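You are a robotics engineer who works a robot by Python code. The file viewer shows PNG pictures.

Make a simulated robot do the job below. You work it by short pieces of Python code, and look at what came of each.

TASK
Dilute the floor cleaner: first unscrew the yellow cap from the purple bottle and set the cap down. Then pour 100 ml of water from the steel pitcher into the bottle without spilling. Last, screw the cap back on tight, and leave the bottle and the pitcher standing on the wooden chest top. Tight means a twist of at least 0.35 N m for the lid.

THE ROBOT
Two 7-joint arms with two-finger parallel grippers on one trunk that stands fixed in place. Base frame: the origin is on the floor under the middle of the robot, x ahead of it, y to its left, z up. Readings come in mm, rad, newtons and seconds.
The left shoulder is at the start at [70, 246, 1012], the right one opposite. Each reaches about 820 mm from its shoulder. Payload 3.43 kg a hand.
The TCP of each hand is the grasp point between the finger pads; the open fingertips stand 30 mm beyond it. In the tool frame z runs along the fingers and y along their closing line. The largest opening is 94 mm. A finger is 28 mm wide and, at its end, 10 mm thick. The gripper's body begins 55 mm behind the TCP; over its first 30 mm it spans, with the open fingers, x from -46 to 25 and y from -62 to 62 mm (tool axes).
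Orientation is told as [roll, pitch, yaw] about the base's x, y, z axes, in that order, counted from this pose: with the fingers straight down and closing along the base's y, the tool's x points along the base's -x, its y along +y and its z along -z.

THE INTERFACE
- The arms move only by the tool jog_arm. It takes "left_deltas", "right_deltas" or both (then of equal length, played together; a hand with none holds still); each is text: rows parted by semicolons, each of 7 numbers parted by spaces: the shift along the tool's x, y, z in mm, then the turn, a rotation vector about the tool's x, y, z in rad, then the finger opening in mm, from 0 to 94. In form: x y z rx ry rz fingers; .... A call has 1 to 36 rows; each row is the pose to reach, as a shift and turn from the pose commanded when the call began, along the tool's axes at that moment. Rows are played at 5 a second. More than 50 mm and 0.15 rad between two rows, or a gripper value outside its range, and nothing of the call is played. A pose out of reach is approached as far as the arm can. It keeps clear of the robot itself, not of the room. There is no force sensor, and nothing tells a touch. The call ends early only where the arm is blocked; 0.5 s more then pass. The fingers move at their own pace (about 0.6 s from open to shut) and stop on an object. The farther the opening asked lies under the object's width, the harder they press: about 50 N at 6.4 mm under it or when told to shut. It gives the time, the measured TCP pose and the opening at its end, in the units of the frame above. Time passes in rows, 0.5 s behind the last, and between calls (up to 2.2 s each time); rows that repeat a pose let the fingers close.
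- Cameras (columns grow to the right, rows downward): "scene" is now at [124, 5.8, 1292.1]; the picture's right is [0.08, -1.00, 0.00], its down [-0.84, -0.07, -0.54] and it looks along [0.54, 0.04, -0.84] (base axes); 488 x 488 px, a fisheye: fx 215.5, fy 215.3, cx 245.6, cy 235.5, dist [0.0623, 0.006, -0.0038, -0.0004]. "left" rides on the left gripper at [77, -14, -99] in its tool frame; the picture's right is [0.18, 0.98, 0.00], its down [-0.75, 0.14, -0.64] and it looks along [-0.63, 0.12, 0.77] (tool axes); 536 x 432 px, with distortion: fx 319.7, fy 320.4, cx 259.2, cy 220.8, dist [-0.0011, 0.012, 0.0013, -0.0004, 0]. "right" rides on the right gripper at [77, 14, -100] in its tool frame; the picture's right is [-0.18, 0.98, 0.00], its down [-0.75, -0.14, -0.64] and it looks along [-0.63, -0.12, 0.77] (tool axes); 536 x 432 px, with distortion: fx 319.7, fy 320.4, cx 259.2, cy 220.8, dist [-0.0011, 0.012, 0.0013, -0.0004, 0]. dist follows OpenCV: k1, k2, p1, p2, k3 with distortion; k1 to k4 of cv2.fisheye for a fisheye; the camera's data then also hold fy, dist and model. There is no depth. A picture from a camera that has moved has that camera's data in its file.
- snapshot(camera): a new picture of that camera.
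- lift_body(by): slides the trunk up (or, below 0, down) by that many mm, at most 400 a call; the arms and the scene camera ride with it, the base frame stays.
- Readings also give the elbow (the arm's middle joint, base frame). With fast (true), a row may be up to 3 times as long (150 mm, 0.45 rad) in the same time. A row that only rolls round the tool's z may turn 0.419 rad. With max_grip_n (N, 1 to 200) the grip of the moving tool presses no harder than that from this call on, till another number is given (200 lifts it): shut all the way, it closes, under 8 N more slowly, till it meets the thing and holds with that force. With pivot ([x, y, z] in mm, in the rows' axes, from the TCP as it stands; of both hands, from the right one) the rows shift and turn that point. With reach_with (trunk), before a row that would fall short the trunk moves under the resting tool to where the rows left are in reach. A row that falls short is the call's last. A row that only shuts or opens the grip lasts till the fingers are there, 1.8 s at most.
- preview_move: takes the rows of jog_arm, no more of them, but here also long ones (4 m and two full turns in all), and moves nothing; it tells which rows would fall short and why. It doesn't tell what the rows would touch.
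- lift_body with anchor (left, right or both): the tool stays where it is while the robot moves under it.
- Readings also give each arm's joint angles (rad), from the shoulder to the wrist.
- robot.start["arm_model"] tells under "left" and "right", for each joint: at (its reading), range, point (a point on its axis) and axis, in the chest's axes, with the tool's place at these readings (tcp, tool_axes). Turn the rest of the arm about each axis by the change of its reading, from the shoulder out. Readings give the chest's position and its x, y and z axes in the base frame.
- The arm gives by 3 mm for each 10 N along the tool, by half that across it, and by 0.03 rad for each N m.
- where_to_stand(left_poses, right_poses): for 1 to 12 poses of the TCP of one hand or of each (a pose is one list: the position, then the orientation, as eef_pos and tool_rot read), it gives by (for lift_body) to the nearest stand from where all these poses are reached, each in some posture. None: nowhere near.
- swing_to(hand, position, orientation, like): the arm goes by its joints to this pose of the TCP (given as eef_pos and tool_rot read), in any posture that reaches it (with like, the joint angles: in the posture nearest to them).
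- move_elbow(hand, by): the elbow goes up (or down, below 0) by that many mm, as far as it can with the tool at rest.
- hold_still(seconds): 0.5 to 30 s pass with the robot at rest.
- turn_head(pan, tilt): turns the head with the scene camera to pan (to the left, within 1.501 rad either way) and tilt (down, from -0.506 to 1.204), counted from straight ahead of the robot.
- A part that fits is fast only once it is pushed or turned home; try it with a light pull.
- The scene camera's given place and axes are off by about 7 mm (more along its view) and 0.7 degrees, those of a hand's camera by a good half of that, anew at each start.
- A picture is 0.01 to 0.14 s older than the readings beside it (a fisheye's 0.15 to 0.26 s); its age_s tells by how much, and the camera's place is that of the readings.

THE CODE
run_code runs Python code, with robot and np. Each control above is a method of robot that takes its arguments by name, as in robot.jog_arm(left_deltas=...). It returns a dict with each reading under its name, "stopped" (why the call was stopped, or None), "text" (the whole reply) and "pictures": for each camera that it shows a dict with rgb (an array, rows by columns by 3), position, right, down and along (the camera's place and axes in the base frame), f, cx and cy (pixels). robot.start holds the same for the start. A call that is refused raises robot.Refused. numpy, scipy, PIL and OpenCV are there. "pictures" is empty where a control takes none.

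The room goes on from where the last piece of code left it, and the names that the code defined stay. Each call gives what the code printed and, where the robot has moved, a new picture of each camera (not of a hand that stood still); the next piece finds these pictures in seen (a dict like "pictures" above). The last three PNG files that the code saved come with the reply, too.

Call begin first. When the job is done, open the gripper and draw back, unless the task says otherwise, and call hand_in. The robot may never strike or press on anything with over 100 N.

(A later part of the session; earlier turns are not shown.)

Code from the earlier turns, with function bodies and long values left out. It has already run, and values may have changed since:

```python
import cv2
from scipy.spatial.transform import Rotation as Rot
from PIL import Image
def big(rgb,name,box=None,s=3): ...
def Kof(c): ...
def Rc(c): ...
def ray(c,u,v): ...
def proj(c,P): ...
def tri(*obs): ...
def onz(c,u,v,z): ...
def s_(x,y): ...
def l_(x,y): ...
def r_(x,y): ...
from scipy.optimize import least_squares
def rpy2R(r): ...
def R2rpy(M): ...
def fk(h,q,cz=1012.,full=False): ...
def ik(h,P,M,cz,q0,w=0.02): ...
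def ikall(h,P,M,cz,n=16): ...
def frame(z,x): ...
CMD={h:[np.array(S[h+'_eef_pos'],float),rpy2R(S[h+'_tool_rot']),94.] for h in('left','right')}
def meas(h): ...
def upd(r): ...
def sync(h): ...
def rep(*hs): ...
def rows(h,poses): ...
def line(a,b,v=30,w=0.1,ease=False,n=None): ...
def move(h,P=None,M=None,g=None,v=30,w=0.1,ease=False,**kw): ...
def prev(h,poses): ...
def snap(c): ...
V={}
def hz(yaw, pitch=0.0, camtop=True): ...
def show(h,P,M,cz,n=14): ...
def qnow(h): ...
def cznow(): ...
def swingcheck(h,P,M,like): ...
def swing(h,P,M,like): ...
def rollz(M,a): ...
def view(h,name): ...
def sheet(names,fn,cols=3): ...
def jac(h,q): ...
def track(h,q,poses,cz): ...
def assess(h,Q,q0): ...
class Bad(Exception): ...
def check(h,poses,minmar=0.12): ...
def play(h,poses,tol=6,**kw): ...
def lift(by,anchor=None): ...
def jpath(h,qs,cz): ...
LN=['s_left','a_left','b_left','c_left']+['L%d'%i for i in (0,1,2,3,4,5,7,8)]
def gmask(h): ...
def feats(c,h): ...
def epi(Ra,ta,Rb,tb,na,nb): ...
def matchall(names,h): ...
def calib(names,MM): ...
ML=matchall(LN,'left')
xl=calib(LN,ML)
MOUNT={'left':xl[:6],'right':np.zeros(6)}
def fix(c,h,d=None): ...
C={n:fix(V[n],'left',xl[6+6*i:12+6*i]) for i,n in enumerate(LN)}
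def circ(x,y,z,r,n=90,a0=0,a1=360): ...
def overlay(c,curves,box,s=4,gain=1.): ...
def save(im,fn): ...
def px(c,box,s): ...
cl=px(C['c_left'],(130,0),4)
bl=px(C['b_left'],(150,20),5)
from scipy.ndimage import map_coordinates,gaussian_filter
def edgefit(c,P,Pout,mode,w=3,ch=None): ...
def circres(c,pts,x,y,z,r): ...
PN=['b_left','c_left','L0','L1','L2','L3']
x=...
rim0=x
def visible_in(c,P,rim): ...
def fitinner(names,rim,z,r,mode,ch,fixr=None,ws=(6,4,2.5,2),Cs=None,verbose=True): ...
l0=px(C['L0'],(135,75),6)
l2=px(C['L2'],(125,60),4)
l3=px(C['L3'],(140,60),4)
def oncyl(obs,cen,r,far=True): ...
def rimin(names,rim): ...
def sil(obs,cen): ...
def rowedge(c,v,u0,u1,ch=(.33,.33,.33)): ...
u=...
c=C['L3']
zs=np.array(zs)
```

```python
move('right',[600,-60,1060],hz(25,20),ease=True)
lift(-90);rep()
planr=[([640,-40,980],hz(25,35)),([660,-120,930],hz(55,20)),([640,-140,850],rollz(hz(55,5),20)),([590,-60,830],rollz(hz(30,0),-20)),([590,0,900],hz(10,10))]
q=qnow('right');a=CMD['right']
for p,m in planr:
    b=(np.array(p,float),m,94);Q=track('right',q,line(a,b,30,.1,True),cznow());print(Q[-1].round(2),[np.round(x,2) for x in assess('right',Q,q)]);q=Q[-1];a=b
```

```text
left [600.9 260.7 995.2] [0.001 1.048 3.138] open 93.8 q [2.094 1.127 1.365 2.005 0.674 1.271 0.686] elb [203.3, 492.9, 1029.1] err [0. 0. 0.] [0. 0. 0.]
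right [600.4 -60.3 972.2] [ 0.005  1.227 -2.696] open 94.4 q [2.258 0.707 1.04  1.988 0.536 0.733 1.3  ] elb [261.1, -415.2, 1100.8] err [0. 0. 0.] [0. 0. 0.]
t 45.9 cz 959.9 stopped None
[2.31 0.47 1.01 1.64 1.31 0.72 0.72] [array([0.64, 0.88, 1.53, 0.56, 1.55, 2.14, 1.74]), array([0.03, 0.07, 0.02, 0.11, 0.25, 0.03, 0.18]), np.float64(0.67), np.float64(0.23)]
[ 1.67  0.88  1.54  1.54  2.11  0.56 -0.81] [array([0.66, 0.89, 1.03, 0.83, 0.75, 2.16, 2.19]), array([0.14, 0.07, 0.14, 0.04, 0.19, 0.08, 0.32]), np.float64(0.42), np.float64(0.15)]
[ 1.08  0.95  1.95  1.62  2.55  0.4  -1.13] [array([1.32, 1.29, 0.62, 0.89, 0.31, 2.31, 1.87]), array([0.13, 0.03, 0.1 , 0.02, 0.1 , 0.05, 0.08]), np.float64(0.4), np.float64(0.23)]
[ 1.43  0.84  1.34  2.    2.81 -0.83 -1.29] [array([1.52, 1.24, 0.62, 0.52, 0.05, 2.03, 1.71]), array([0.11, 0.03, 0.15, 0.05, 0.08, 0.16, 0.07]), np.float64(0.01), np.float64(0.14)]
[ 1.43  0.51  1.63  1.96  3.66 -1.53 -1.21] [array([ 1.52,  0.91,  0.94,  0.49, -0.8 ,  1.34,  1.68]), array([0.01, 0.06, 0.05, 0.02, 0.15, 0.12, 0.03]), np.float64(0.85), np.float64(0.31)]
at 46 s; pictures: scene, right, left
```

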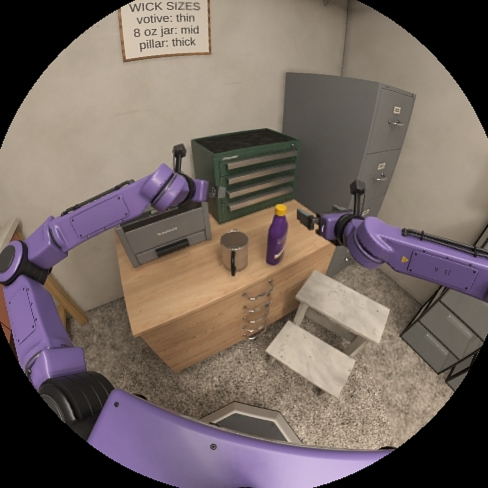

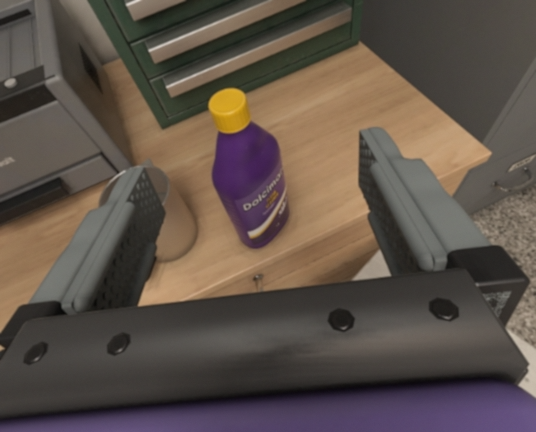

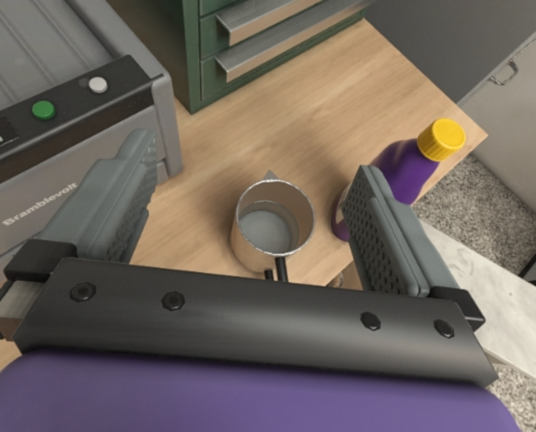

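```python
view('right','R1');view('left','L9')
planr=[([640,-40,980],hz(25,35)),([680,-110,950],hz(50,28)),([680,-110,950],rollz(hz(50,28),35)),([620,-40,970],rollz(hz(20,28),-25)),([600,-20,940],rollz(hz(10,12),0))]
for i,(p,m) in enumerate(planr):
    move('right',p,m,ease=True,w=0.09);upd(robot.hold_still(seconds=0.5));view('right','R%d'%(i+2));print(qnow('right'))
RN=['s_right','a_right','b_right','c_right']+['R%d'%i for i in range(7)]
MR=matchall(RN,'right');xr=calib(RN,MR);MOUNT['right']=xr[:6]
C.update({n:fix(V[n],'right',xr[6+6*i:12+6*i]) for i,n in enumerate(RN)});C['L9']=fix(V['L9'],'left')
sheet(['R%d'%i for i in range(1,7)],'a.png')
```

```text
[2.307 0.475 1.012 1.646 1.299 0.728 0.731]
[ 1.869  0.756  1.368  1.45   1.948  0.646 -0.541]
[1.915 0.749 1.306 1.447 2.021 0.618 0.044]
[2.478 0.407 0.824 1.82  0.955 0.637 0.883]
[2.267 0.375 0.946 1.962 0.168 1.211 1.672]
mount [ 1.53 -0.38  1.24  1.58  8.28  1.82] sd [0.45 0.55 1.17 1.06 0.84 1.68] cost 963.8038638094642 from 1788.1990634643075
[[-0.4 -0.2  0.2  0.4 -0.8  0.3]
 [ 0.3  0.3 -0.2  0.6  0.7 -0.7]
 [ 0.3  1.   0.3 -0.6 -1.4  0.3]
 [-0.   0.1 -0.1  0.2 -0.9  0.1]
 [-0.1 -0.  -0.1 -0.4  1.6  0.9]
 [-0.4  0.1 -0.1  0.5  1.2  0.8]
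 [-0.3 -0.3 -0.2  1.8  0.4 -0.5]
 [ 0.1  0.  -0.3 -0.6 -1.2 -1.4]
 [ 0.6  0.1  0.6 -0.6  0.5 -0.2]
 [ 0.  -0.3  0.2 -0.   0.3  0.6]
 [-0.2 -0.7 -0.4 -1.1  0.9 -0. ]]
at 61 s; pictures: scene, right, a.png
```

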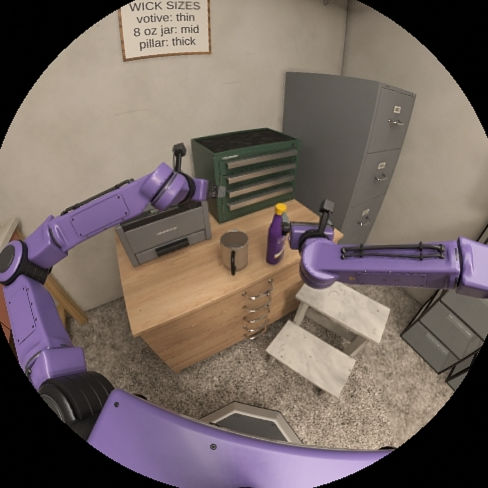

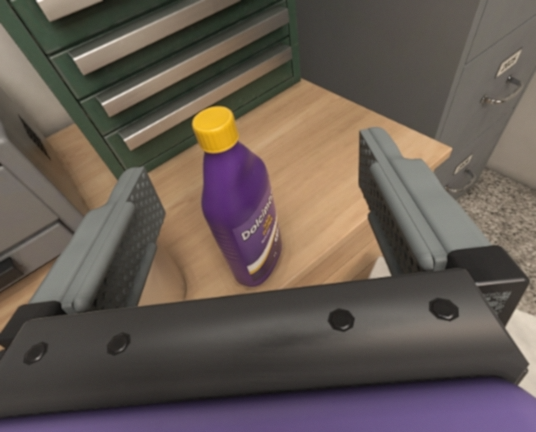

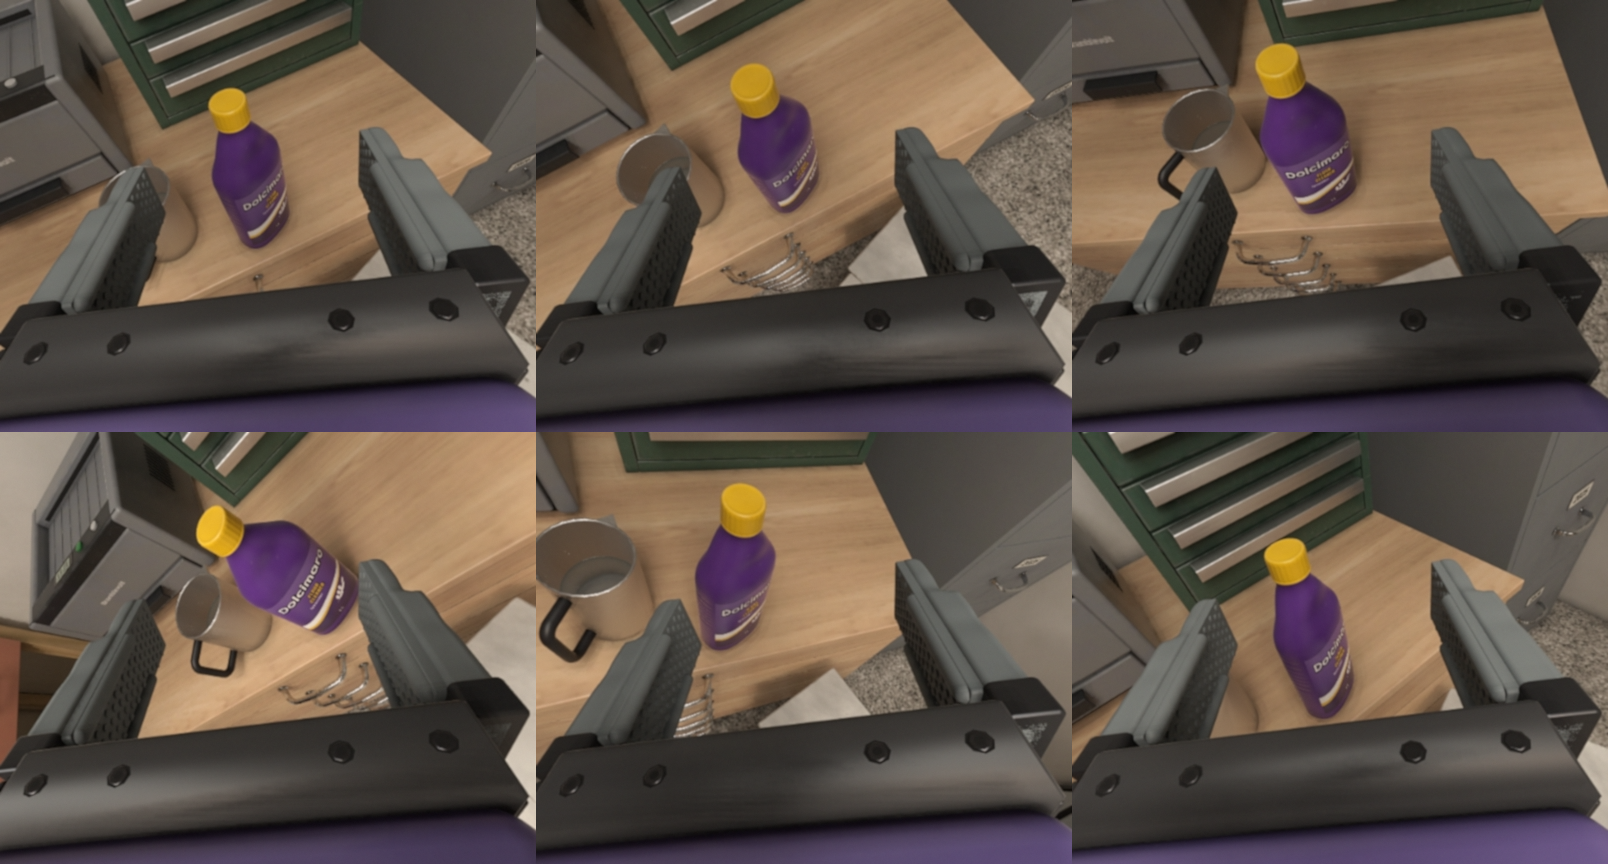

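```python
def contour(c,kind,h):
    im=cv2.resize(c['rgb'],None,fx=4,fy=4,interpolation=cv2.INTER_CUBIC).astype(float)
    r_,g_,b_=im[...,0],im[...,1],im[...,2]
    if kind=='y': m=((g_-b_)/(g_+8)>0.60)&(r_>70)&(g_>0.5*r_)
    else: m=((b_-g_)/(b_+g_+10)>0.08)
    m=m.astype(np.uint8);gm=cv2.resize(gmask(h),None,fx=4,fy=4,interpolation=cv2.INTER_NEAREST)
    if kind!='y': m[gm==0]=0
    n,lab,st,_=cv2.connectedComponentsWithStats(m)
    if n<2: return None
    m=(lab==1+st[1:,4].argmax()).astype(np.uint8)
    cs,_=cv2.findContours(m,cv2.RETR_EXTERNAL,cv2.CHAIN_APPROX_NONE);p=max(cs,key=len)[:,0,:]
    if kind!='y':
        ge=cv2.erode(gm,np.ones((9,9)));p=p[ge[p[:,1],p[:,0]]>0]
    p=p[(p[:,0]>4)&(p[:,1]>4)&(p[:,0]<536*4-5)]
    return ((p+.5)/4-.5)[::6]
def hulldist(c,P,pts):
    a=proj(c,P);from scipy.spatial import ConvexHull
    eq=ConvexHull(a).equations;return (pts@eq[:,:2].T+eq[:,2]).max(1)
def cappts(x,y,zt,r,hh,b=1.2): return np.vstack([circ(x,y,zt,r-b,48),circ(x,y,zt-b,r,48),circ(x,y,zt-hh,r,48)])
for names,h in((['b_right','c_right']+['R%d'%i for i in range(1,7)],'right'),(['L7','L9'],'left')):
    E={n:contour(C[n],'y',h) for n in names}
    rr=least_squares(lambda x:np.concatenate([hulldist(C[n],cappts(*x),E[n]) for n in names]),[765,53,867,18,26],loss='cauchy',f_scale=.5);print(h,rr.x,np.median(np.abs(rr.fun)))
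    if h=='right': cap0=rr.x
def oval(x,y,z,a,b,yaw,p=2.,n=60):
    t=np.linspace(0,2*np.pi,n);u=a*np.sign(np.cos(t))*np.abs(np.cos(t))**(2/p);v=b*np.sign(np.sin(t))*np.abs(np.sin(t))**(2/p);cs,sn=np.cos(np.radians(yaw)),np.sin(np.radians(yaw))
    return np.c_[x+u*cs-v*sn,y+u*sn+v*cs,z+0*t]
def bodypts(x,c0=None):
    c0=cap0 if c0 is None else c0
    a,b,yaw,p,zs=x
    return np.vstack([oval(*c0[:2],619,a-4,b-4,yaw,p),oval(*c0[:2],625,a,b,yaw,p),oval(*c0[:2],zs,a,b,yaw,p),circ(*c0[:2],838,16,40)])
BN=[(n,'right') for n in ['b_right','c_right','R1','R2','R3','R4','R5','R6']]+[(n,'left') for n in('L0','L3','L7','c_left')]
E={n:contour(C[n],'p',h) for n,h in BN}
rr=least_squares(lambda x:np.concatenate([hulldist(C[n],bodypts(x),E[n]) for n,h in BN]),[45,28,-15,2.5,790],loss='cauchy',f_scale=.7);print(rr.x,np.median(np.abs(rr.fun)));body0=rr.x
save(np.hstack([overlay(C[n],[bodypts(body0),cappts(*cap0)],b,3) for n,b in(('R3',(160,30,310,260)),('R6',(170,80,320,310)),('L7',(250,20,400,250)))]),'a.png')
for n,p in (('R1',(490,156)),('R3',(1,243)),('R3',(330,228)),('L9',(487,135))): print(onz(C[n],*p,618))
```

```text
right [765.288  55.131 870.693  18.256  22.71 ] 0.3070435246376064
left [768.332  51.944 866.393  17.421  23.958] 0.2284647614308426
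[ 46.318  26.869 -15.821   3.145 784.533] 2.551478800151415
[ 989.7 -258.8  618. ]
[416.3 321.8 618. ]
[796.4 -70.2 618. ]
[ 996.3 -257.8  618. ]
at 61 s; pictures: a.png
```

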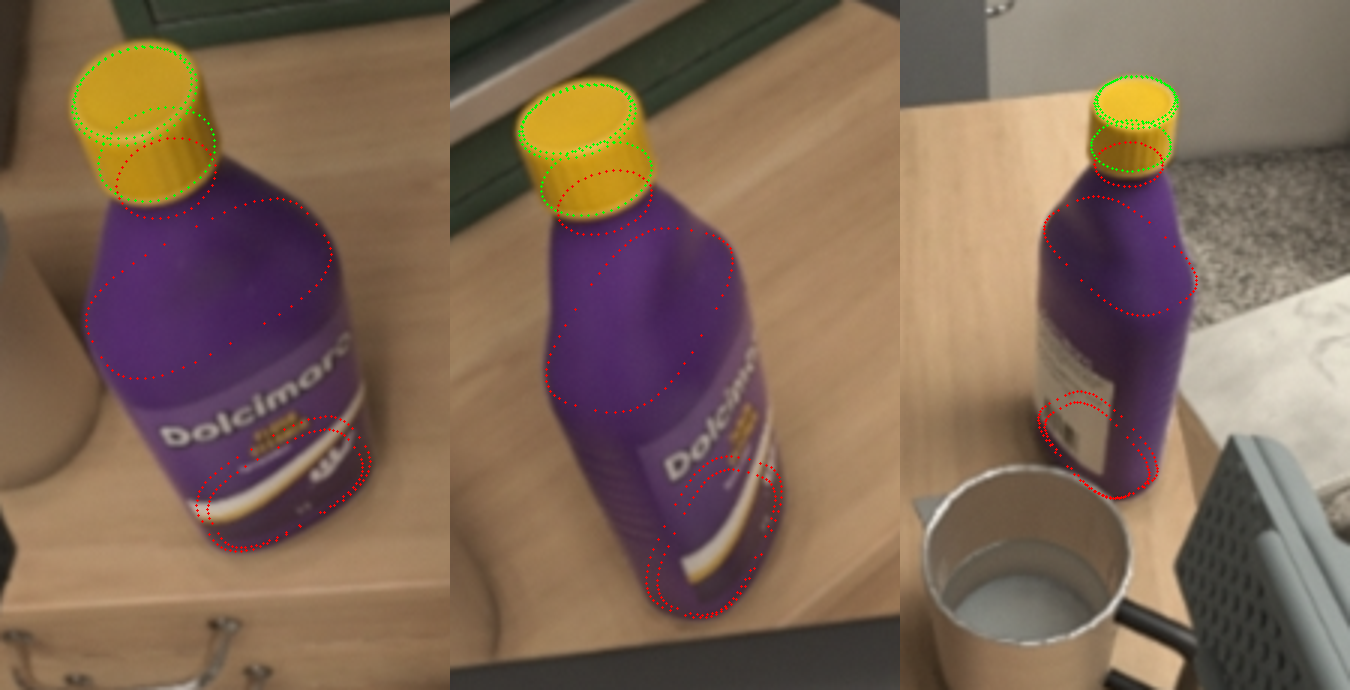

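```python
from scipy.spatial import ConvexHull
def hulledge(c,P,w=2.5,step=1.5,h=None):
    a=proj(c,P);H=ConvexHull(a);v=a[H.vertices];v=np.vstack([v,v[:1]]);L_=np.r_[0,np.cumsum(np.linalg.norm(np.diff(v,axis=0),axis=1))]
    s=np.arange(0,L_[-1],step);p=np.c_[np.interp(s,L_,v[:,0]),np.interp(s,L_,v[:,1])]
    t=np.roll(p,-1,0)-np.roll(p,1,0);n=np.c_[t[:,1],-t[:,0]];n/=np.linalg.norm(n,axis=1)[:,None]
    ss=np.arange(-w,w+.01,.1);U=p[:,None]+ss[None,:,None]*n[:,None]
    g=gaussian_filter(c['rgb'].astype(float),(.5,.5,0))
    pr=np.array([map_coordinates(g[...,k],[U[...,1],U[...,0]],order=3,mode='nearest') for k in range(3)])
    gr=np.linalg.norm(np.gradient(pr,axis=2),axis=0);k=gr.argmax(1);ok=(k>1)&(k<len(ss)-2)&(gr.max(1)>0.6)
    q=U[np.arange(len(p)),k];ok&=(q[:,0]>2)&(q[:,0]<533)&(q[:,1]>2)&(q[:,1]<429)
    if h: ok&=gmask(h)[np.clip(q[:,1].astype(int),0,431),np.clip(q[:,0].astype(int),0,535)]>0
    return q[ok]
def fithull(cs,fun,x,ws=(4,2.5,2),h=None):
    for w in ws:
        E=[hulledge(c,fun(x),w,h=h) for c in cs]
        rr=least_squares(lambda x:np.concatenate([hulldist(c,fun(x),e) for c,e in zip(cs,E) if len(e)]),x,loss='cauchy',f_scale=.4,diff_step=1e-5);x=rr.x
    print(x,'med',np.median(np.abs(rr.fun)).round(2));return x
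RV=['b_right','c_right']+['R%d'%i for i in range(1,7)]
cap0=fithull([C[n] for n in RV],lambda x:cappts(*x),[766,54,869,18.3,25])
fithull([C[n] for n in ('L7','L9','L8')],lambda x:cappts(*x),cap0)
body0=fithull([C[n] for n in RV+['L7','L0','c_left','L3']],bodypts,[47,28,-16,2.8,785])
def fitrim(cs,x,ws=(8,5,3,2),fixr=None):
    for w in ws:
        E=[edgefit(c,circ(*x),circ(*x[:3],x[3]+2),'ridge',w,[0,0,1])[0] for c in cs]
        rr=least_squares(lambda x:np.concatenate([circres(c,e,*x[:3],fixr or x[3]) for c,e in zip(cs,E)]),x,loss='cauchy',f_scale=.7);x=rr.x
        if fixr: x[3]=fixr
    print('rim',x,np.median(np.abs(rr.fun)).round(2));return x
rim1=fitrim([C[n] for n in('L4','L5','L7','L8','L9')],np.array([701,209,742.5,50.2]))
fitrim([C[n] for n in('R2','R3','R4','R5')],rim1.copy())
sp1=tri((C['L4'],100+438/3-.3,178/3-.3),(C['L5'],100+392/3-.3,152/3-.3),(C['L9'],270.5,170),(C['L8'],260,196));print(sp1,np.degrees(np.arctan2(*(sp1[0]-rim1[:3])[1::-1])),np.linalg.norm(sp1[0][:2]-rim1[:2]))
pyaw=np.arctan2(*(sp1[0]-rim1[:3])[1::-1]);u=np.array([np.cos(pyaw),np.sin(pyaw),0]);nrm=np.array([-u[1],u[0],0])
def onplane(obs,p0,n):
    o,d=ray(*obs);return o+d*((p0-o)@n)/(d@n)
l4=px(C['L4'],(100,0),3)
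for p in [(850,232),(850,288),(920,370),(970,370),(850,472),(850,517),(790,255)]:
    X=onplane(l4(*p),rim1[:3],nrm);print(p,round((X-rim1[:3])@u,1),round(X[2],1))
```

```text
[765.104  54.889 871.563  19.356  24.313] med 0.3
[764.446  56.921 870.811  19.07   23.925] med 0.32
code22:25: RuntimeWarning: divide by zero encountered in power
  t=np.linspace(0,2*np.pi,n);u=a*np.sign(np.cos(t))*np.abs(np.cos(t))**(2/p);v=b*np.sign(np.sin(t))*np.abs(np.sin(t))**(2/p);cs,sn=np.cos(np.radians(yaw)),np.sin(np.radians(yaw))
code22:25: RuntimeWarning: invalid value encountered in multiply
  t=np.linspace(0,2*np.pi,n);u=a*np.sign(np.cos(t))*np.abs(np.cos(t))**(2/p);v=b*np.sign(np.sin(t))*np.abs(np.sin(t))**(2/p);cs,sn=np.cos(np.radians(yaw)),np.sin(np.radians(yaw))
Traceback (most recent call last):
  File "code23", line 21, in <module>
    body0=fithull([C[n] for n in RV+['L7','L0','c_left','L3']],bodypts,[47,28,-16,2.8,785])
  File "code23", line 16, in fithull
    rr=least_squares(lambda x:np.concatenate([hulldist(c,fun(x),e) for c,e in zip(cs,E) if len(e)]),x,loss='cauchy',f_scale=.4,diff_step=1e-5);x=rr.x
  File "code23", line 16, in <lambda>
    rr=least_squares(lambda x:np.concatenate([hulldist(c,fun(x),e) for c,e in zip(cs,E) if len(e)]),x,loss='cauchy',f_scale=.4,diff_step=1e-5);x=rr.x
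                                              ~~~~~~~~^^^^^^^^^^^^
  File "code22", line 18, in hulldist
    eq=ConvexHull(a).equations;return (pts@eq[:,:2].T+eq[:,2]).max(1)
       ~~~~~~~~~~^^^
ValueError: Points cannot contain NaN
at 61 s; pictures: none, as the robot has not moved
```

```python
bb=fithull([C[n] for n in RV],lambda x:bodypts([x[0],x[1],x[2],2.6,786]),[47,28,-16],ws=(3,2.5,2),h='right');body0=[*bb,2.6,786]
def fitrim(cs,x,ws=(8,5,3,2),fixr=None):
    x=np.array(x,float)
    for w in ws:
        E=[edgefit(c,circ(*x),circ(*x[:3],x[3]+2),'ridge',w,[0,0,1])[0] for c in cs]
        rr=least_squares(lambda x:np.concatenate([circres(c,e,*x[:3],fixr or x[3]) for c,e in zip(cs,E)]),x,loss='cauchy',f_scale=.7);x=rr.x
        if fixr: x[3]=fixr
    print('rim',x,np.median(np.abs(rr.fun)).round(2));return x
rim1=fitrim([C[n] for n in('L4','L5','L7','L8','L9')],np.array([701,209,742.5,50.2]))
fitrim([C[n] for n in('R2','R3','R4','R5')],rim1.copy())
sp1=tri((C['L4'],100+438/3-.3,178/3-.3),(C['L5'],100+392/3-.3,152/3-.3),(C['L9'],270.5,170),(C['L8'],260,196));print(sp1,np.degrees(np.arctan2(*(sp1[0]-rim1[:3])[1::-1])),np.linalg.norm(sp1[0][:2]-rim1[:2]))
pyaw=np.arctan2(*(sp1[0]-rim1[:3])[1::-1]);u=np.array([np.cos(pyaw),np.sin(pyaw),0]);nrm=np.array([-u[1],u[0],0])
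def onplane(obs,p0,n):
    o,d=ray(*obs);return o+d*((p0-o)@n)/(d@n)
l4=px(C['L4'],(100,0),3)
for p in [(850,232),(850,288),(920,370),(970,370),(850,472),(850,517),(790,255)]:
    X=onplane(l4(*p),rim1[:3],nrm);print(p,round((X-rim1[:3])@u,1),round(X[2],1))
save(np.hstack([overlay(C[n],[bodypts(body0),cappts(*cap0),circ(*rim1)],b,3) for n,b in(('R3',(70,30,310,260)),('L7',(250,20,400,250)))]),'a.png')
```

```text
[ 49.187  29.585 -17.467] med 0.39
rim [699.243 205.624 742.943  50.315] 0.29
rim [697.243 206.627 745.882  51.327] 0.42
(array([764.4, 218.4, 741.4]), [0.8, 0.9, 1.2, 0.7]) 11.093775410920852 66.39812728520405
(850, 232) -68.0 736.2
(850, 288) -68.7 720.8
(920, 370) -88.8 699.1
(970, 370) -101.3 701.5
(850, 472) -71.4 657.9
(850, 517) -72.2 639.0
(790, 255) -52.0 728.3
at 61 s; pictures: a.png
```

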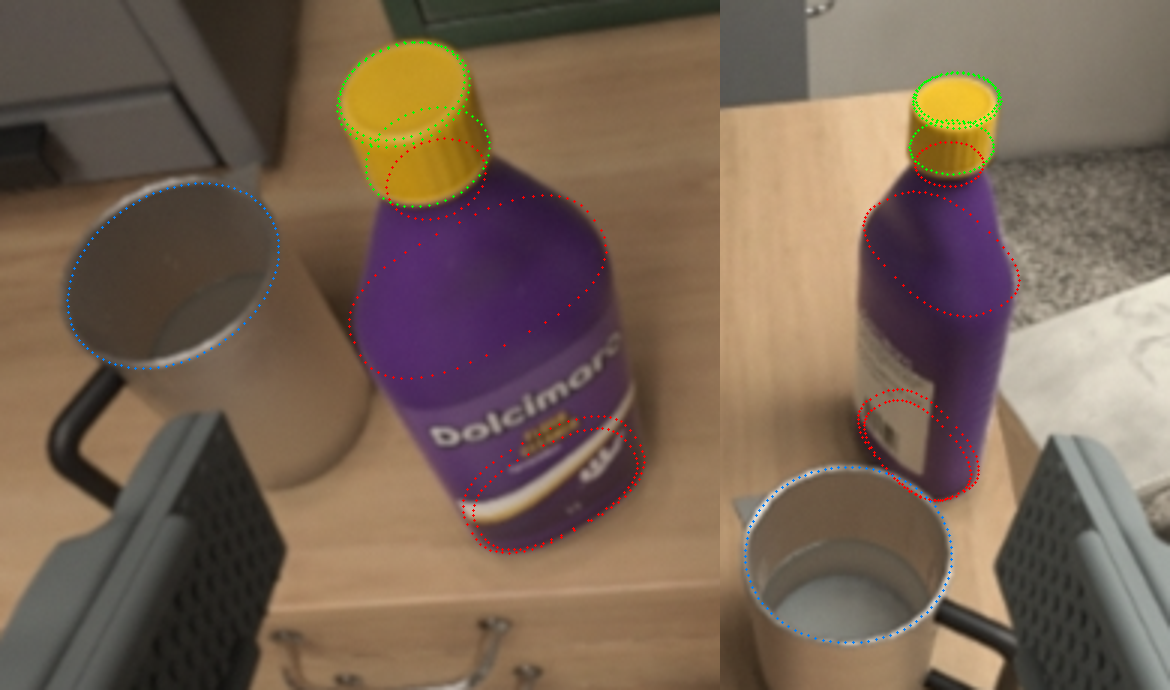

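```python
def sim(h,steps,cz,q=None,a=None):
    q=qnow(h) if q is None else q;a=a or [meas(h)[0]+[0,0,cz-cznow()],CMD[h][1],94]
    for p,m in steps:
        b=(np.array(p,float),m,94);Q=track(h,q,line(a,b,30,.1,True),cz);mar,step,j6,sv=assess(h,Q,q)
        print(np.round(p),Q[-1].round(2),'mar %.2f(j%d) step %.2f j6 %.2f sv %.2f'%(mar.min(),mar.argmin()+1,step.max(),j6,sv),'elb',fk(h,Q[-1],cz,True)[2][3].round(0));q=Q[-1];a=b
    return q,a
def hgrasp(c,yaw,back=0,z=720):
    y=np.radians(yaw);return np.array([c[0]-(86+back)*np.cos(y),c[1]-(86+back)*np.sin(y),z]),hz(yaw,0)
for cz in (900,960):
    print(cz)
    sim('left',[hgrasp(rim1,11.1,65,800),hgrasp(rim1,11.1,65),hgrasp(rim1,11.1),hgrasp(rim1,11.1,0,740),hgrasp([715,288],-12,0,740),hgrasp([715,288],-12,0),hgrasp([715,288],-12,65),hgrasp([715,288],-12,65,850)],cz)
sim('right',[([560,-130,950],hz(10,12))],cznow());
```

```text
900
[551. 177. 800.] [ 1.8   0.81  1.02  2.24 -0.74  1.95  1.33] mar 0.24(j4) step 0.26 j6 1.26 sv 0.33 elb [286. 438. 934.]
[551. 177. 720.] [ 1.64  0.71  0.92  2.11 -0.91  2.01  1.44] mar 0.29(j4) step 0.05 j6 1.96 sv 0.33 elb [305. 417. 899.]
[615. 189. 720.] [ 1.62  0.69  0.98  1.9  -0.77  1.75  1.57] mar 0.43(j4) step 0.10 j6 1.75 sv 0.34 elb [309. 412. 895.]
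[615. 189. 740.] [ 1.66  0.72  1.    1.94 -0.74  1.74  1.54] mar 0.57(j4) step 0.02 j6 1.74 sv 0.40 elb [305. 418. 905.]
[631. 306. 740.] [ 1.72  1.2   0.93  1.87 -1.05  0.78  2.24] mar 0.54(j4) step 0.22 j6 0.78 sv 0.27 elb [199. 507. 902.]
[631. 306. 720.] [ 1.68  1.17  0.92  1.84 -1.12  0.83  2.28] mar 0.66(j4) step 0.03 j6 0.80 sv 0.27 elb [207. 503. 896.]
[567. 319. 720.] [ 1.7   1.39  0.88  2.05 -1.2   0.82  2.21] mar 0.47(j4) step 0.08 j6 0.82 sv 0.27 elb [146. 527. 891.]
[567. 319. 850.] [ 1.96  1.57  1.03  2.21 -0.5   0.53  1.73] mar 0.30(j4) step 0.16 j6 0.53 sv 0.17 elb [100. 536. 896.]
960
[551. 177. 800.] [ 1.65  0.75  0.97  2.15 -0.89  1.99  1.4 ] mar 0.26(j4) step 0.22 j6 1.26 sv 0.33 elb [298. 427. 962.]
[551. 177. 720.] [ 1.49  0.65  0.9   1.98 -1.02  2.03  1.51] mar 0.38(j4) step 0.05 j6 2.00 sv 0.33 elb [312. 403. 923.]
[615. 189. 720.] [ 1.48  0.63  0.96  1.77 -0.86  1.77  1.65] mar 0.56(j4) step 0.09 j6 1.77 sv 0.36 elb [316. 396. 921.]
[615. 189. 740.] [ 1.52  0.65  0.97  1.82 -0.84  1.76  1.62] mar 0.69(j4) step 0.02 j6 1.76 sv 0.41 elb [313. 403. 932.]
[631. 306. 740.] [ 1.63  1.08  0.84  1.75 -1.22  0.94  2.35] mar 0.65(j7) step 0.19 j6 0.94 sv 0.31 elb [227. 491. 950.]
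[631. 306. 720.] [ 1.58  1.04  0.83  1.71 -1.26  0.99  2.38] mar 0.62(j7) step 0.02 j6 0.97 sv 0.32 elb [236. 485. 942.]
[567. 319. 720.] [ 1.61  1.24  0.78  1.92 -1.36  1.02  2.3 ] mar 0.60(j4) step 0.08 j6 1.00 sv 0.33 elb [184. 513. 943.]
[567. 319. 850.] [ 1.91  1.51  0.87  2.16 -0.89  0.64  2.02] mar 0.35(j4) step 0.11 j6 0.64 sv 0.21 elb [115. 534. 956.]
[ 560 -130  950] [2.44 0.79 0.79 2.27 0.09 1.11 1.62] mar 0.24(j4) step 0.09 j6 1.11 sv 0.34 elb [ 227. -437. 1111.]
at 61 s; pictures: none, as the robot has not moved
```

```python
move('right',[570,-130,950],hz(10,12),ease=True)
move('left',*hgrasp(rim1,11.1,65,820),ease=True,v=22,w=.07);rep('left')
view('left','L10');C['L10']=fix(V['L10'],'left')
move('left',*hgrasp(rim1,11.1,60),ease=True,v=22);rep('left')
view('left','L11');C['L11']=fix(V['L11'],'left')
rim2=fitrim([C['L10'],C['L11'],C['L9']],rim1)
def pitchpts(c,yaw,zr=742.6):
    y=np.radians(yaw);u=np.array([np.cos(y),np.sin(y),0]);o=np.array([c[0],c[1],zr-742.6])
    hd=[(-r_,728.5) for r_ in range(52,86,4)]+[(-95,z_) for z_ in range(718,655,-4)]+[(-r_,648.5) for r_ in range(52,86,4)]
    return [circ(c[0],c[1],zr,50.2,60),np.array([o+u*a+[0,0,z_] for a,z_ in hd]),np.array([o+u*66.2+[0,0,742]])]
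save(np.hstack([overlay(C[n],pitchpts(rim2,11.1),(150,30,370,290),3) for n in('L10','L11')]),'a.png')
```

```text
left [552.2 175.5 819.3] [-0.023  1.565 -2.965] open 93.8 q [ 1.726  0.757  0.972  2.182 -0.824  1.991  1.379] elb [295.3, 428.4, 972.5] err [ 1.1 -1.1 -0.7] [-0.001  0.006  0.006]
t 65.5 cz 956.2 stopped None
left [555.3 176.8 719.2] [-0.052  1.564 -2.995] open 93.8 q [ 1.525  0.632  0.88   1.972 -0.981  2.028  1.529] elb [315.7, 401.9, 925.6] err [-0.7 -0.7 -0.8] [-0.001  0.007  0.005]
t 67.5 cz 956.6 stopped None
rim [699.314 205.076 743.401  50.334] 0.29
at 68 s; pictures: scene, right, left, a.png
```

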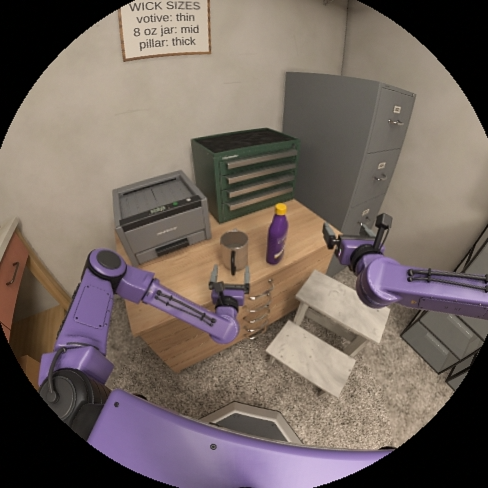

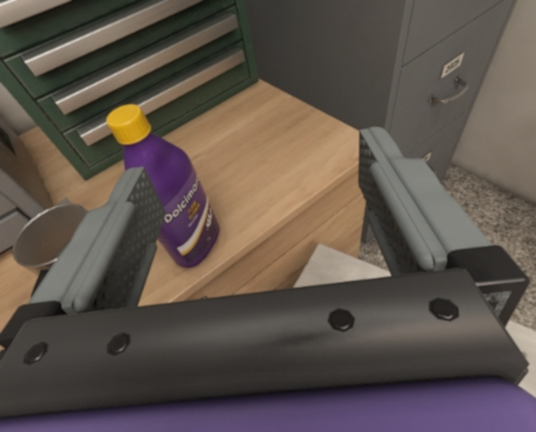

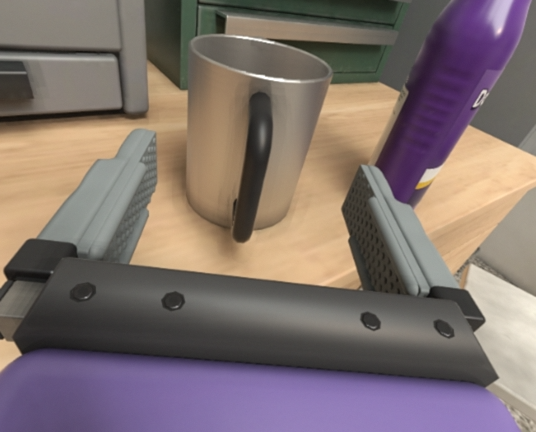

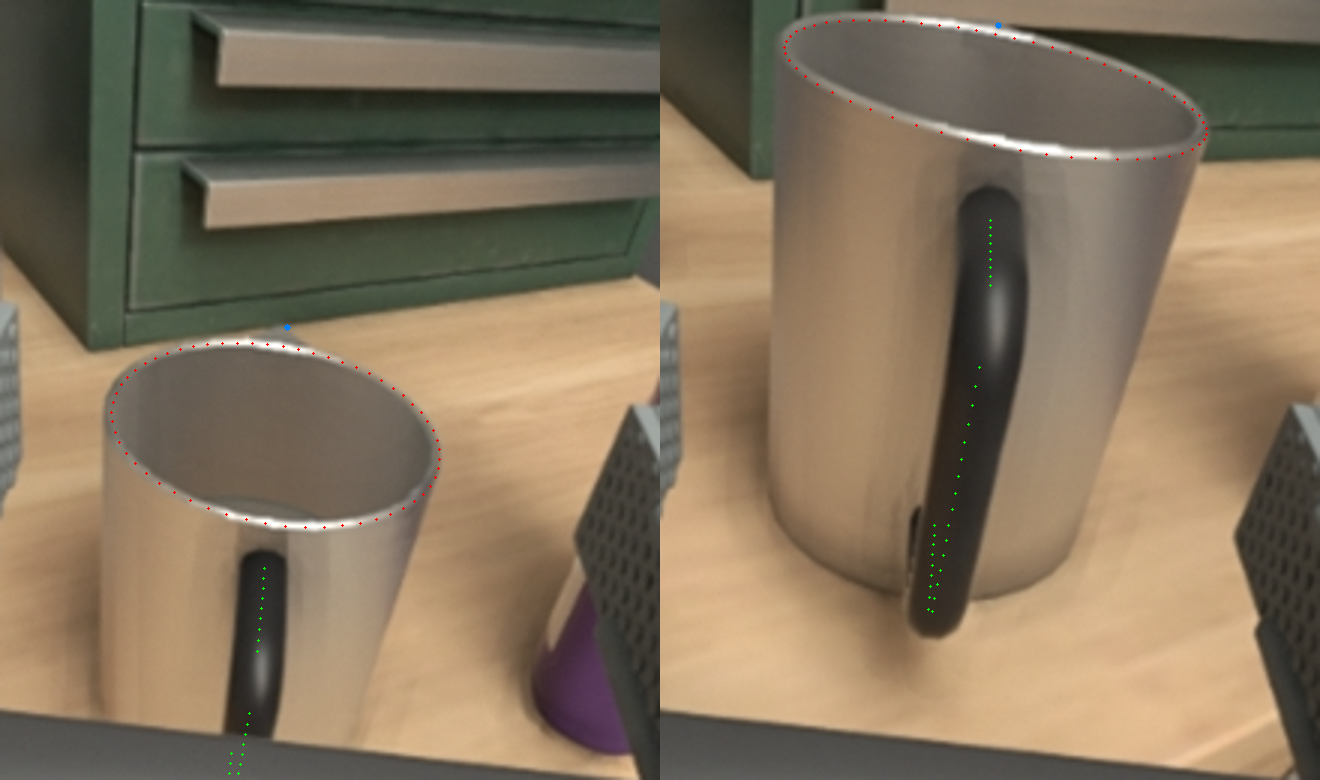

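```python
def grip(h,g,**kw):
    c=CMD[h];r=upd(robot.jog_arm(**{h+'_deltas':'0 0 0 0 0 0 %.1f; 0 0 0 0 0 0 %.1f'%(g,g)},**kw));CMD[h][2]=g;return r
grip('left',50)
move('left',*hgrasp(rim2,11.3,0,721),ease=True,v=12);rep('left')
view('left','G0')
grip('left',0,max_grip_n=20);grip('left',0,max_grip_n=200);upd(robot.hold_still(seconds=0.6));rep('left')
view('left','G1')
move('left',CMD['left'][0]+[0,0,22],ease=True,v=6,tol=10);upd(robot.hold_still(seconds=1.5));rep('left')
view('left','G2')
save(np.hstack([overlay(fix(V[n],'left'),pitchpts(rim2,11.3) if n!='G2' else [],(130,0,400,290),2) for n in('G0','G1','G2')]),'a.png')
```

```text
left [615.3 187.5 720.9] [-0.119  1.566 -3.06 ] open 50.0 q [ 1.515  0.609  0.934  1.784 -0.838  1.787  1.655] elb [322.0, 395.1, 923.4] err [ 0.3 -0.7 -0.1] [-0.     0.005  0.003]
t 70.3 cz 956.6 stopped None
left [615.8 187.6 721.4] [ 0.667  1.563 -2.273] open 17.9 q [ 1.515  0.609  0.937  1.782 -0.834  1.787  1.656] elb [320.1, 391.4, 922.5] err [ 0.8 -0.6  0.4] [-0.006  0.005  0.004]
t 73.5 cz 956.6 stopped None
left [613.5 188.1 741.9] [-2.47   1.568  0.875] open 17.6 q [ 1.552  0.648  0.958  1.834 -0.824  1.782  1.613] elb [315.0, 402.4, 932.7] err [-1.5 -0.1 -1.1] [ 0.002 -0.002  0.006]
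t 76.8 cz 956.6 stopped None
at 77 s; pictures: scene, left, a.png
```

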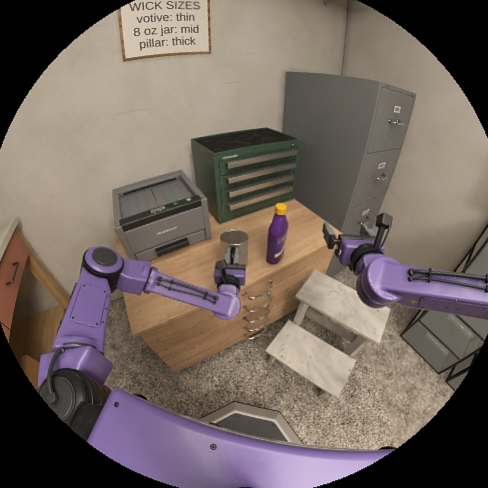

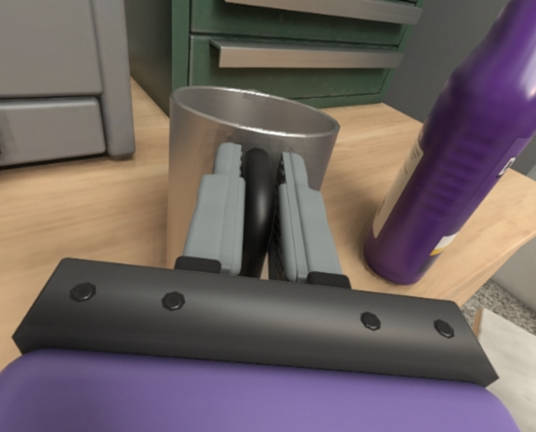

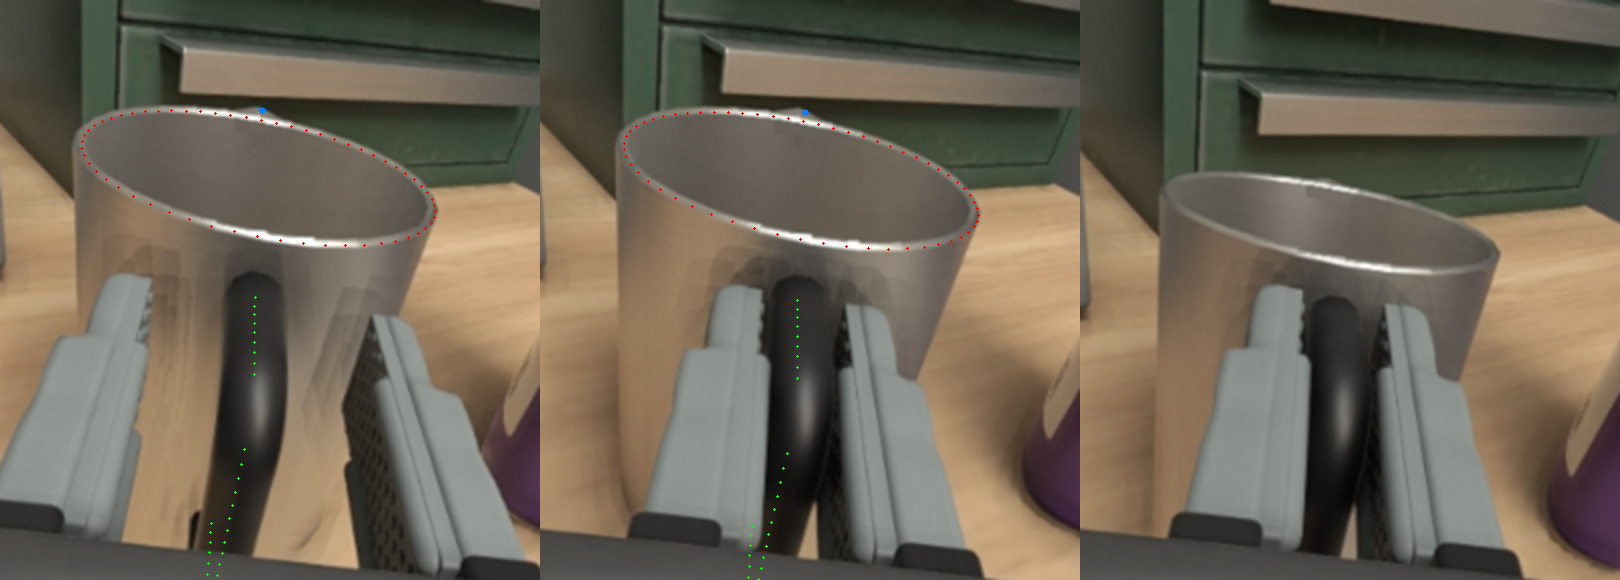

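```python
def rimcurve(x,r=50.2,n=90):
    Rm=Rot.from_rotvec([x[3],x[4],0]).as_matrix();return circ(0,0,0,r,n)@Rm.T+x[:3]
def curveres(c,pts,P):
    a=proj(c,P);k=((pts[:,None,:]-a[None])**2).sum(2).argmin(1);t=np.gradient(a,axis=0)[k];t/=np.linalg.norm(t,axis=1)[:,None]
    dd=pts-a[k];return dd[:,0]*t[:,1]-dd[:,1]*t[:,0]
def fitrimT(cs,x,ws=(8,5,3,2.5)):
    x=np.array(x,float)
    for w in ws:
        E=[edgefit(c,rimcurve(x),rimcurve(x,52),'ridge',w,[0,0,1])[0] for c in cs]
        rr=least_squares(lambda x:np.concatenate([curveres(c,e,rimcurve(x,50.2,500)) for c,e in zip(cs,E)]),x,loss='cauchy',f_scale=.7,x_scale=[1,1,1,.02,.02]);x=rr.x
    print('rim',x[:3],'tilt deg',np.degrees(x[3:]),np.median(np.abs(rr.fun)).round(2));return x
fitrimT([fix(V['G1'],'left')],[*rim2[:3],0,0])
xt=fitrimT([fix(V['G2'],'left')],[702,206,751,-.03,.15])
upd(robot.hold_still(seconds=1));view('left','G3');xt=fitrimT([fix(V['G3'],'left')],xt)
view('right','G3r');V['G3s']=snap('scene')
save(overlay(fix(V['G3'],'left'),[rimcurve(xt)],(150,70,370,300),4,1.3),'a.png')
big(V['G3s']['rgb'],'b.png',(190,200,300,330),7)
```

```text
rim [696.969 204.366 743.702] tilt deg [0.157 0.46 ] 0.2
rim [703.356 204.996 748.845] tilt deg [-1.592  8.756] 0.27
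rim [703.143 205.07  748.939] tilt deg [-1.562  8.776] 0.29
at 78 s; pictures: scene, left, a.png, b.png
```

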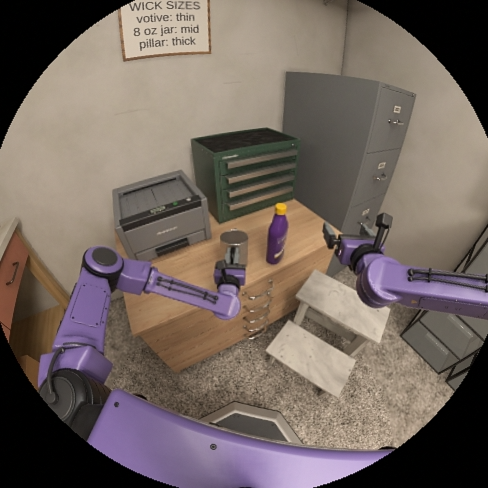

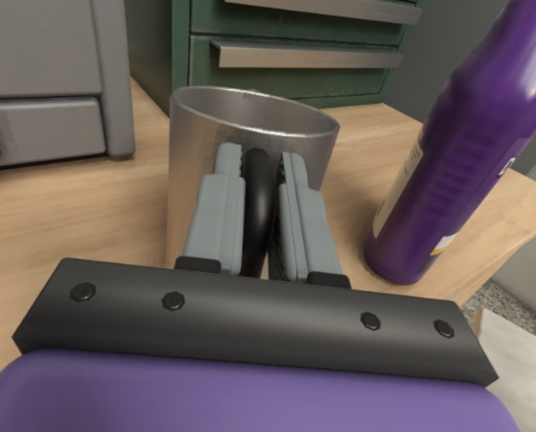

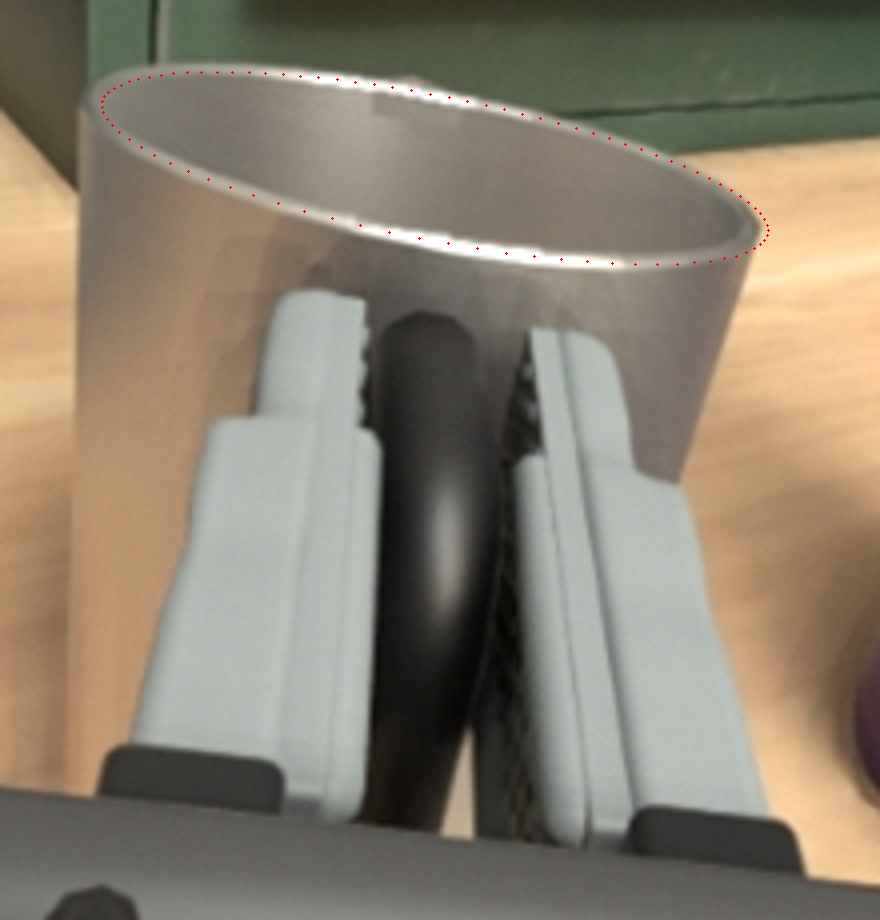

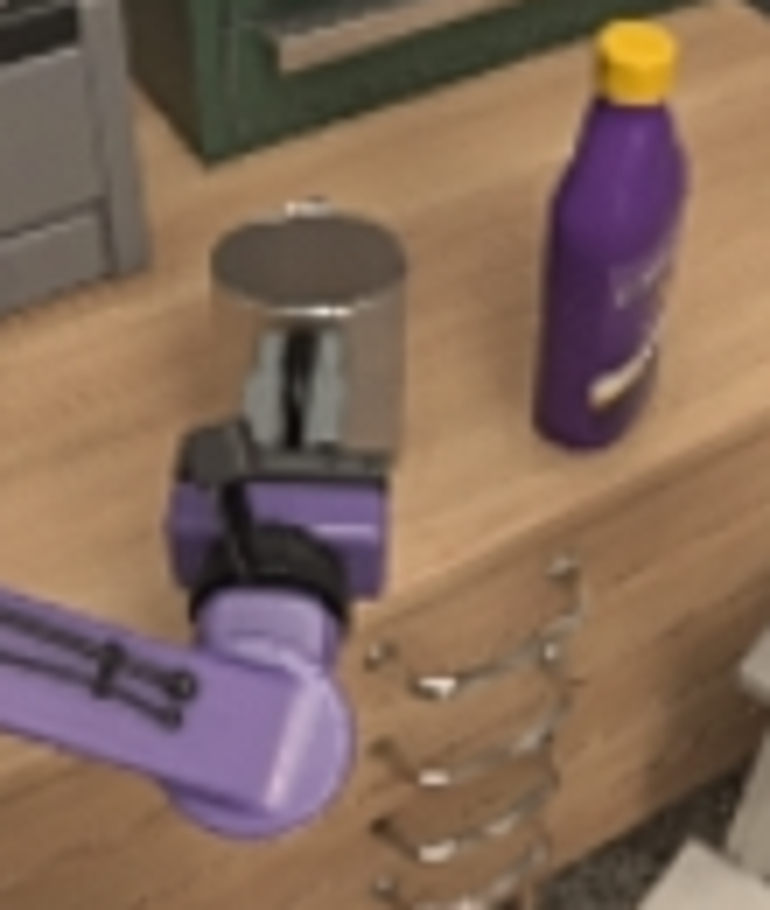

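```python
move('left',CMD['left'][0]-[0,0,22],ease=True,v=5,tol=10);rep('left')
grip('left',0,max_grip_n=200)
c=CMD['left'];play('left',[(c[0],c[1],g) for g in(18,22,26,32,40,46,46)]);upd(robot.hold_still(seconds=1))
view('left','G4');xt=fitrimT([fix(V['G4'],'left')],[*rim2[:3],0,0.02],ws=(10,6,3,2.5))
move('left',CMD['left'][0]-CMD['left'][1][:,2]*25+[0,0,50],ease=True,v=15);view('left','G5')
rim3=fitrim([fix(V[n],'left') for n in('G4','G5')],[*xt[:3],50.2])
save(np.hstack([overlay(fix(V[n],'left'),pitchpts(rim3,11.3),(130,0,400,290),3) for n in('G4','G5')]),'a.png')
```

```text
left [612.8 188.3 722.2] [2.947 1.551 0.01 ] open 17.7 q [ 1.506  0.611  0.939  1.78  -0.871  1.806  1.651] elb [318.0, 392.1, 921.5] err [-2.2  0.1  1.2] [ 0.    -0.02   0.007]
t 79.5 cz 956.3 stopped None
rim [695.196 205.283 743.617] tilt deg [0.09  0.368] 0.21
rim [703.332 207.23  741.156  51.659] 0.29
at 85 s; pictures: scene, left, a.png
```

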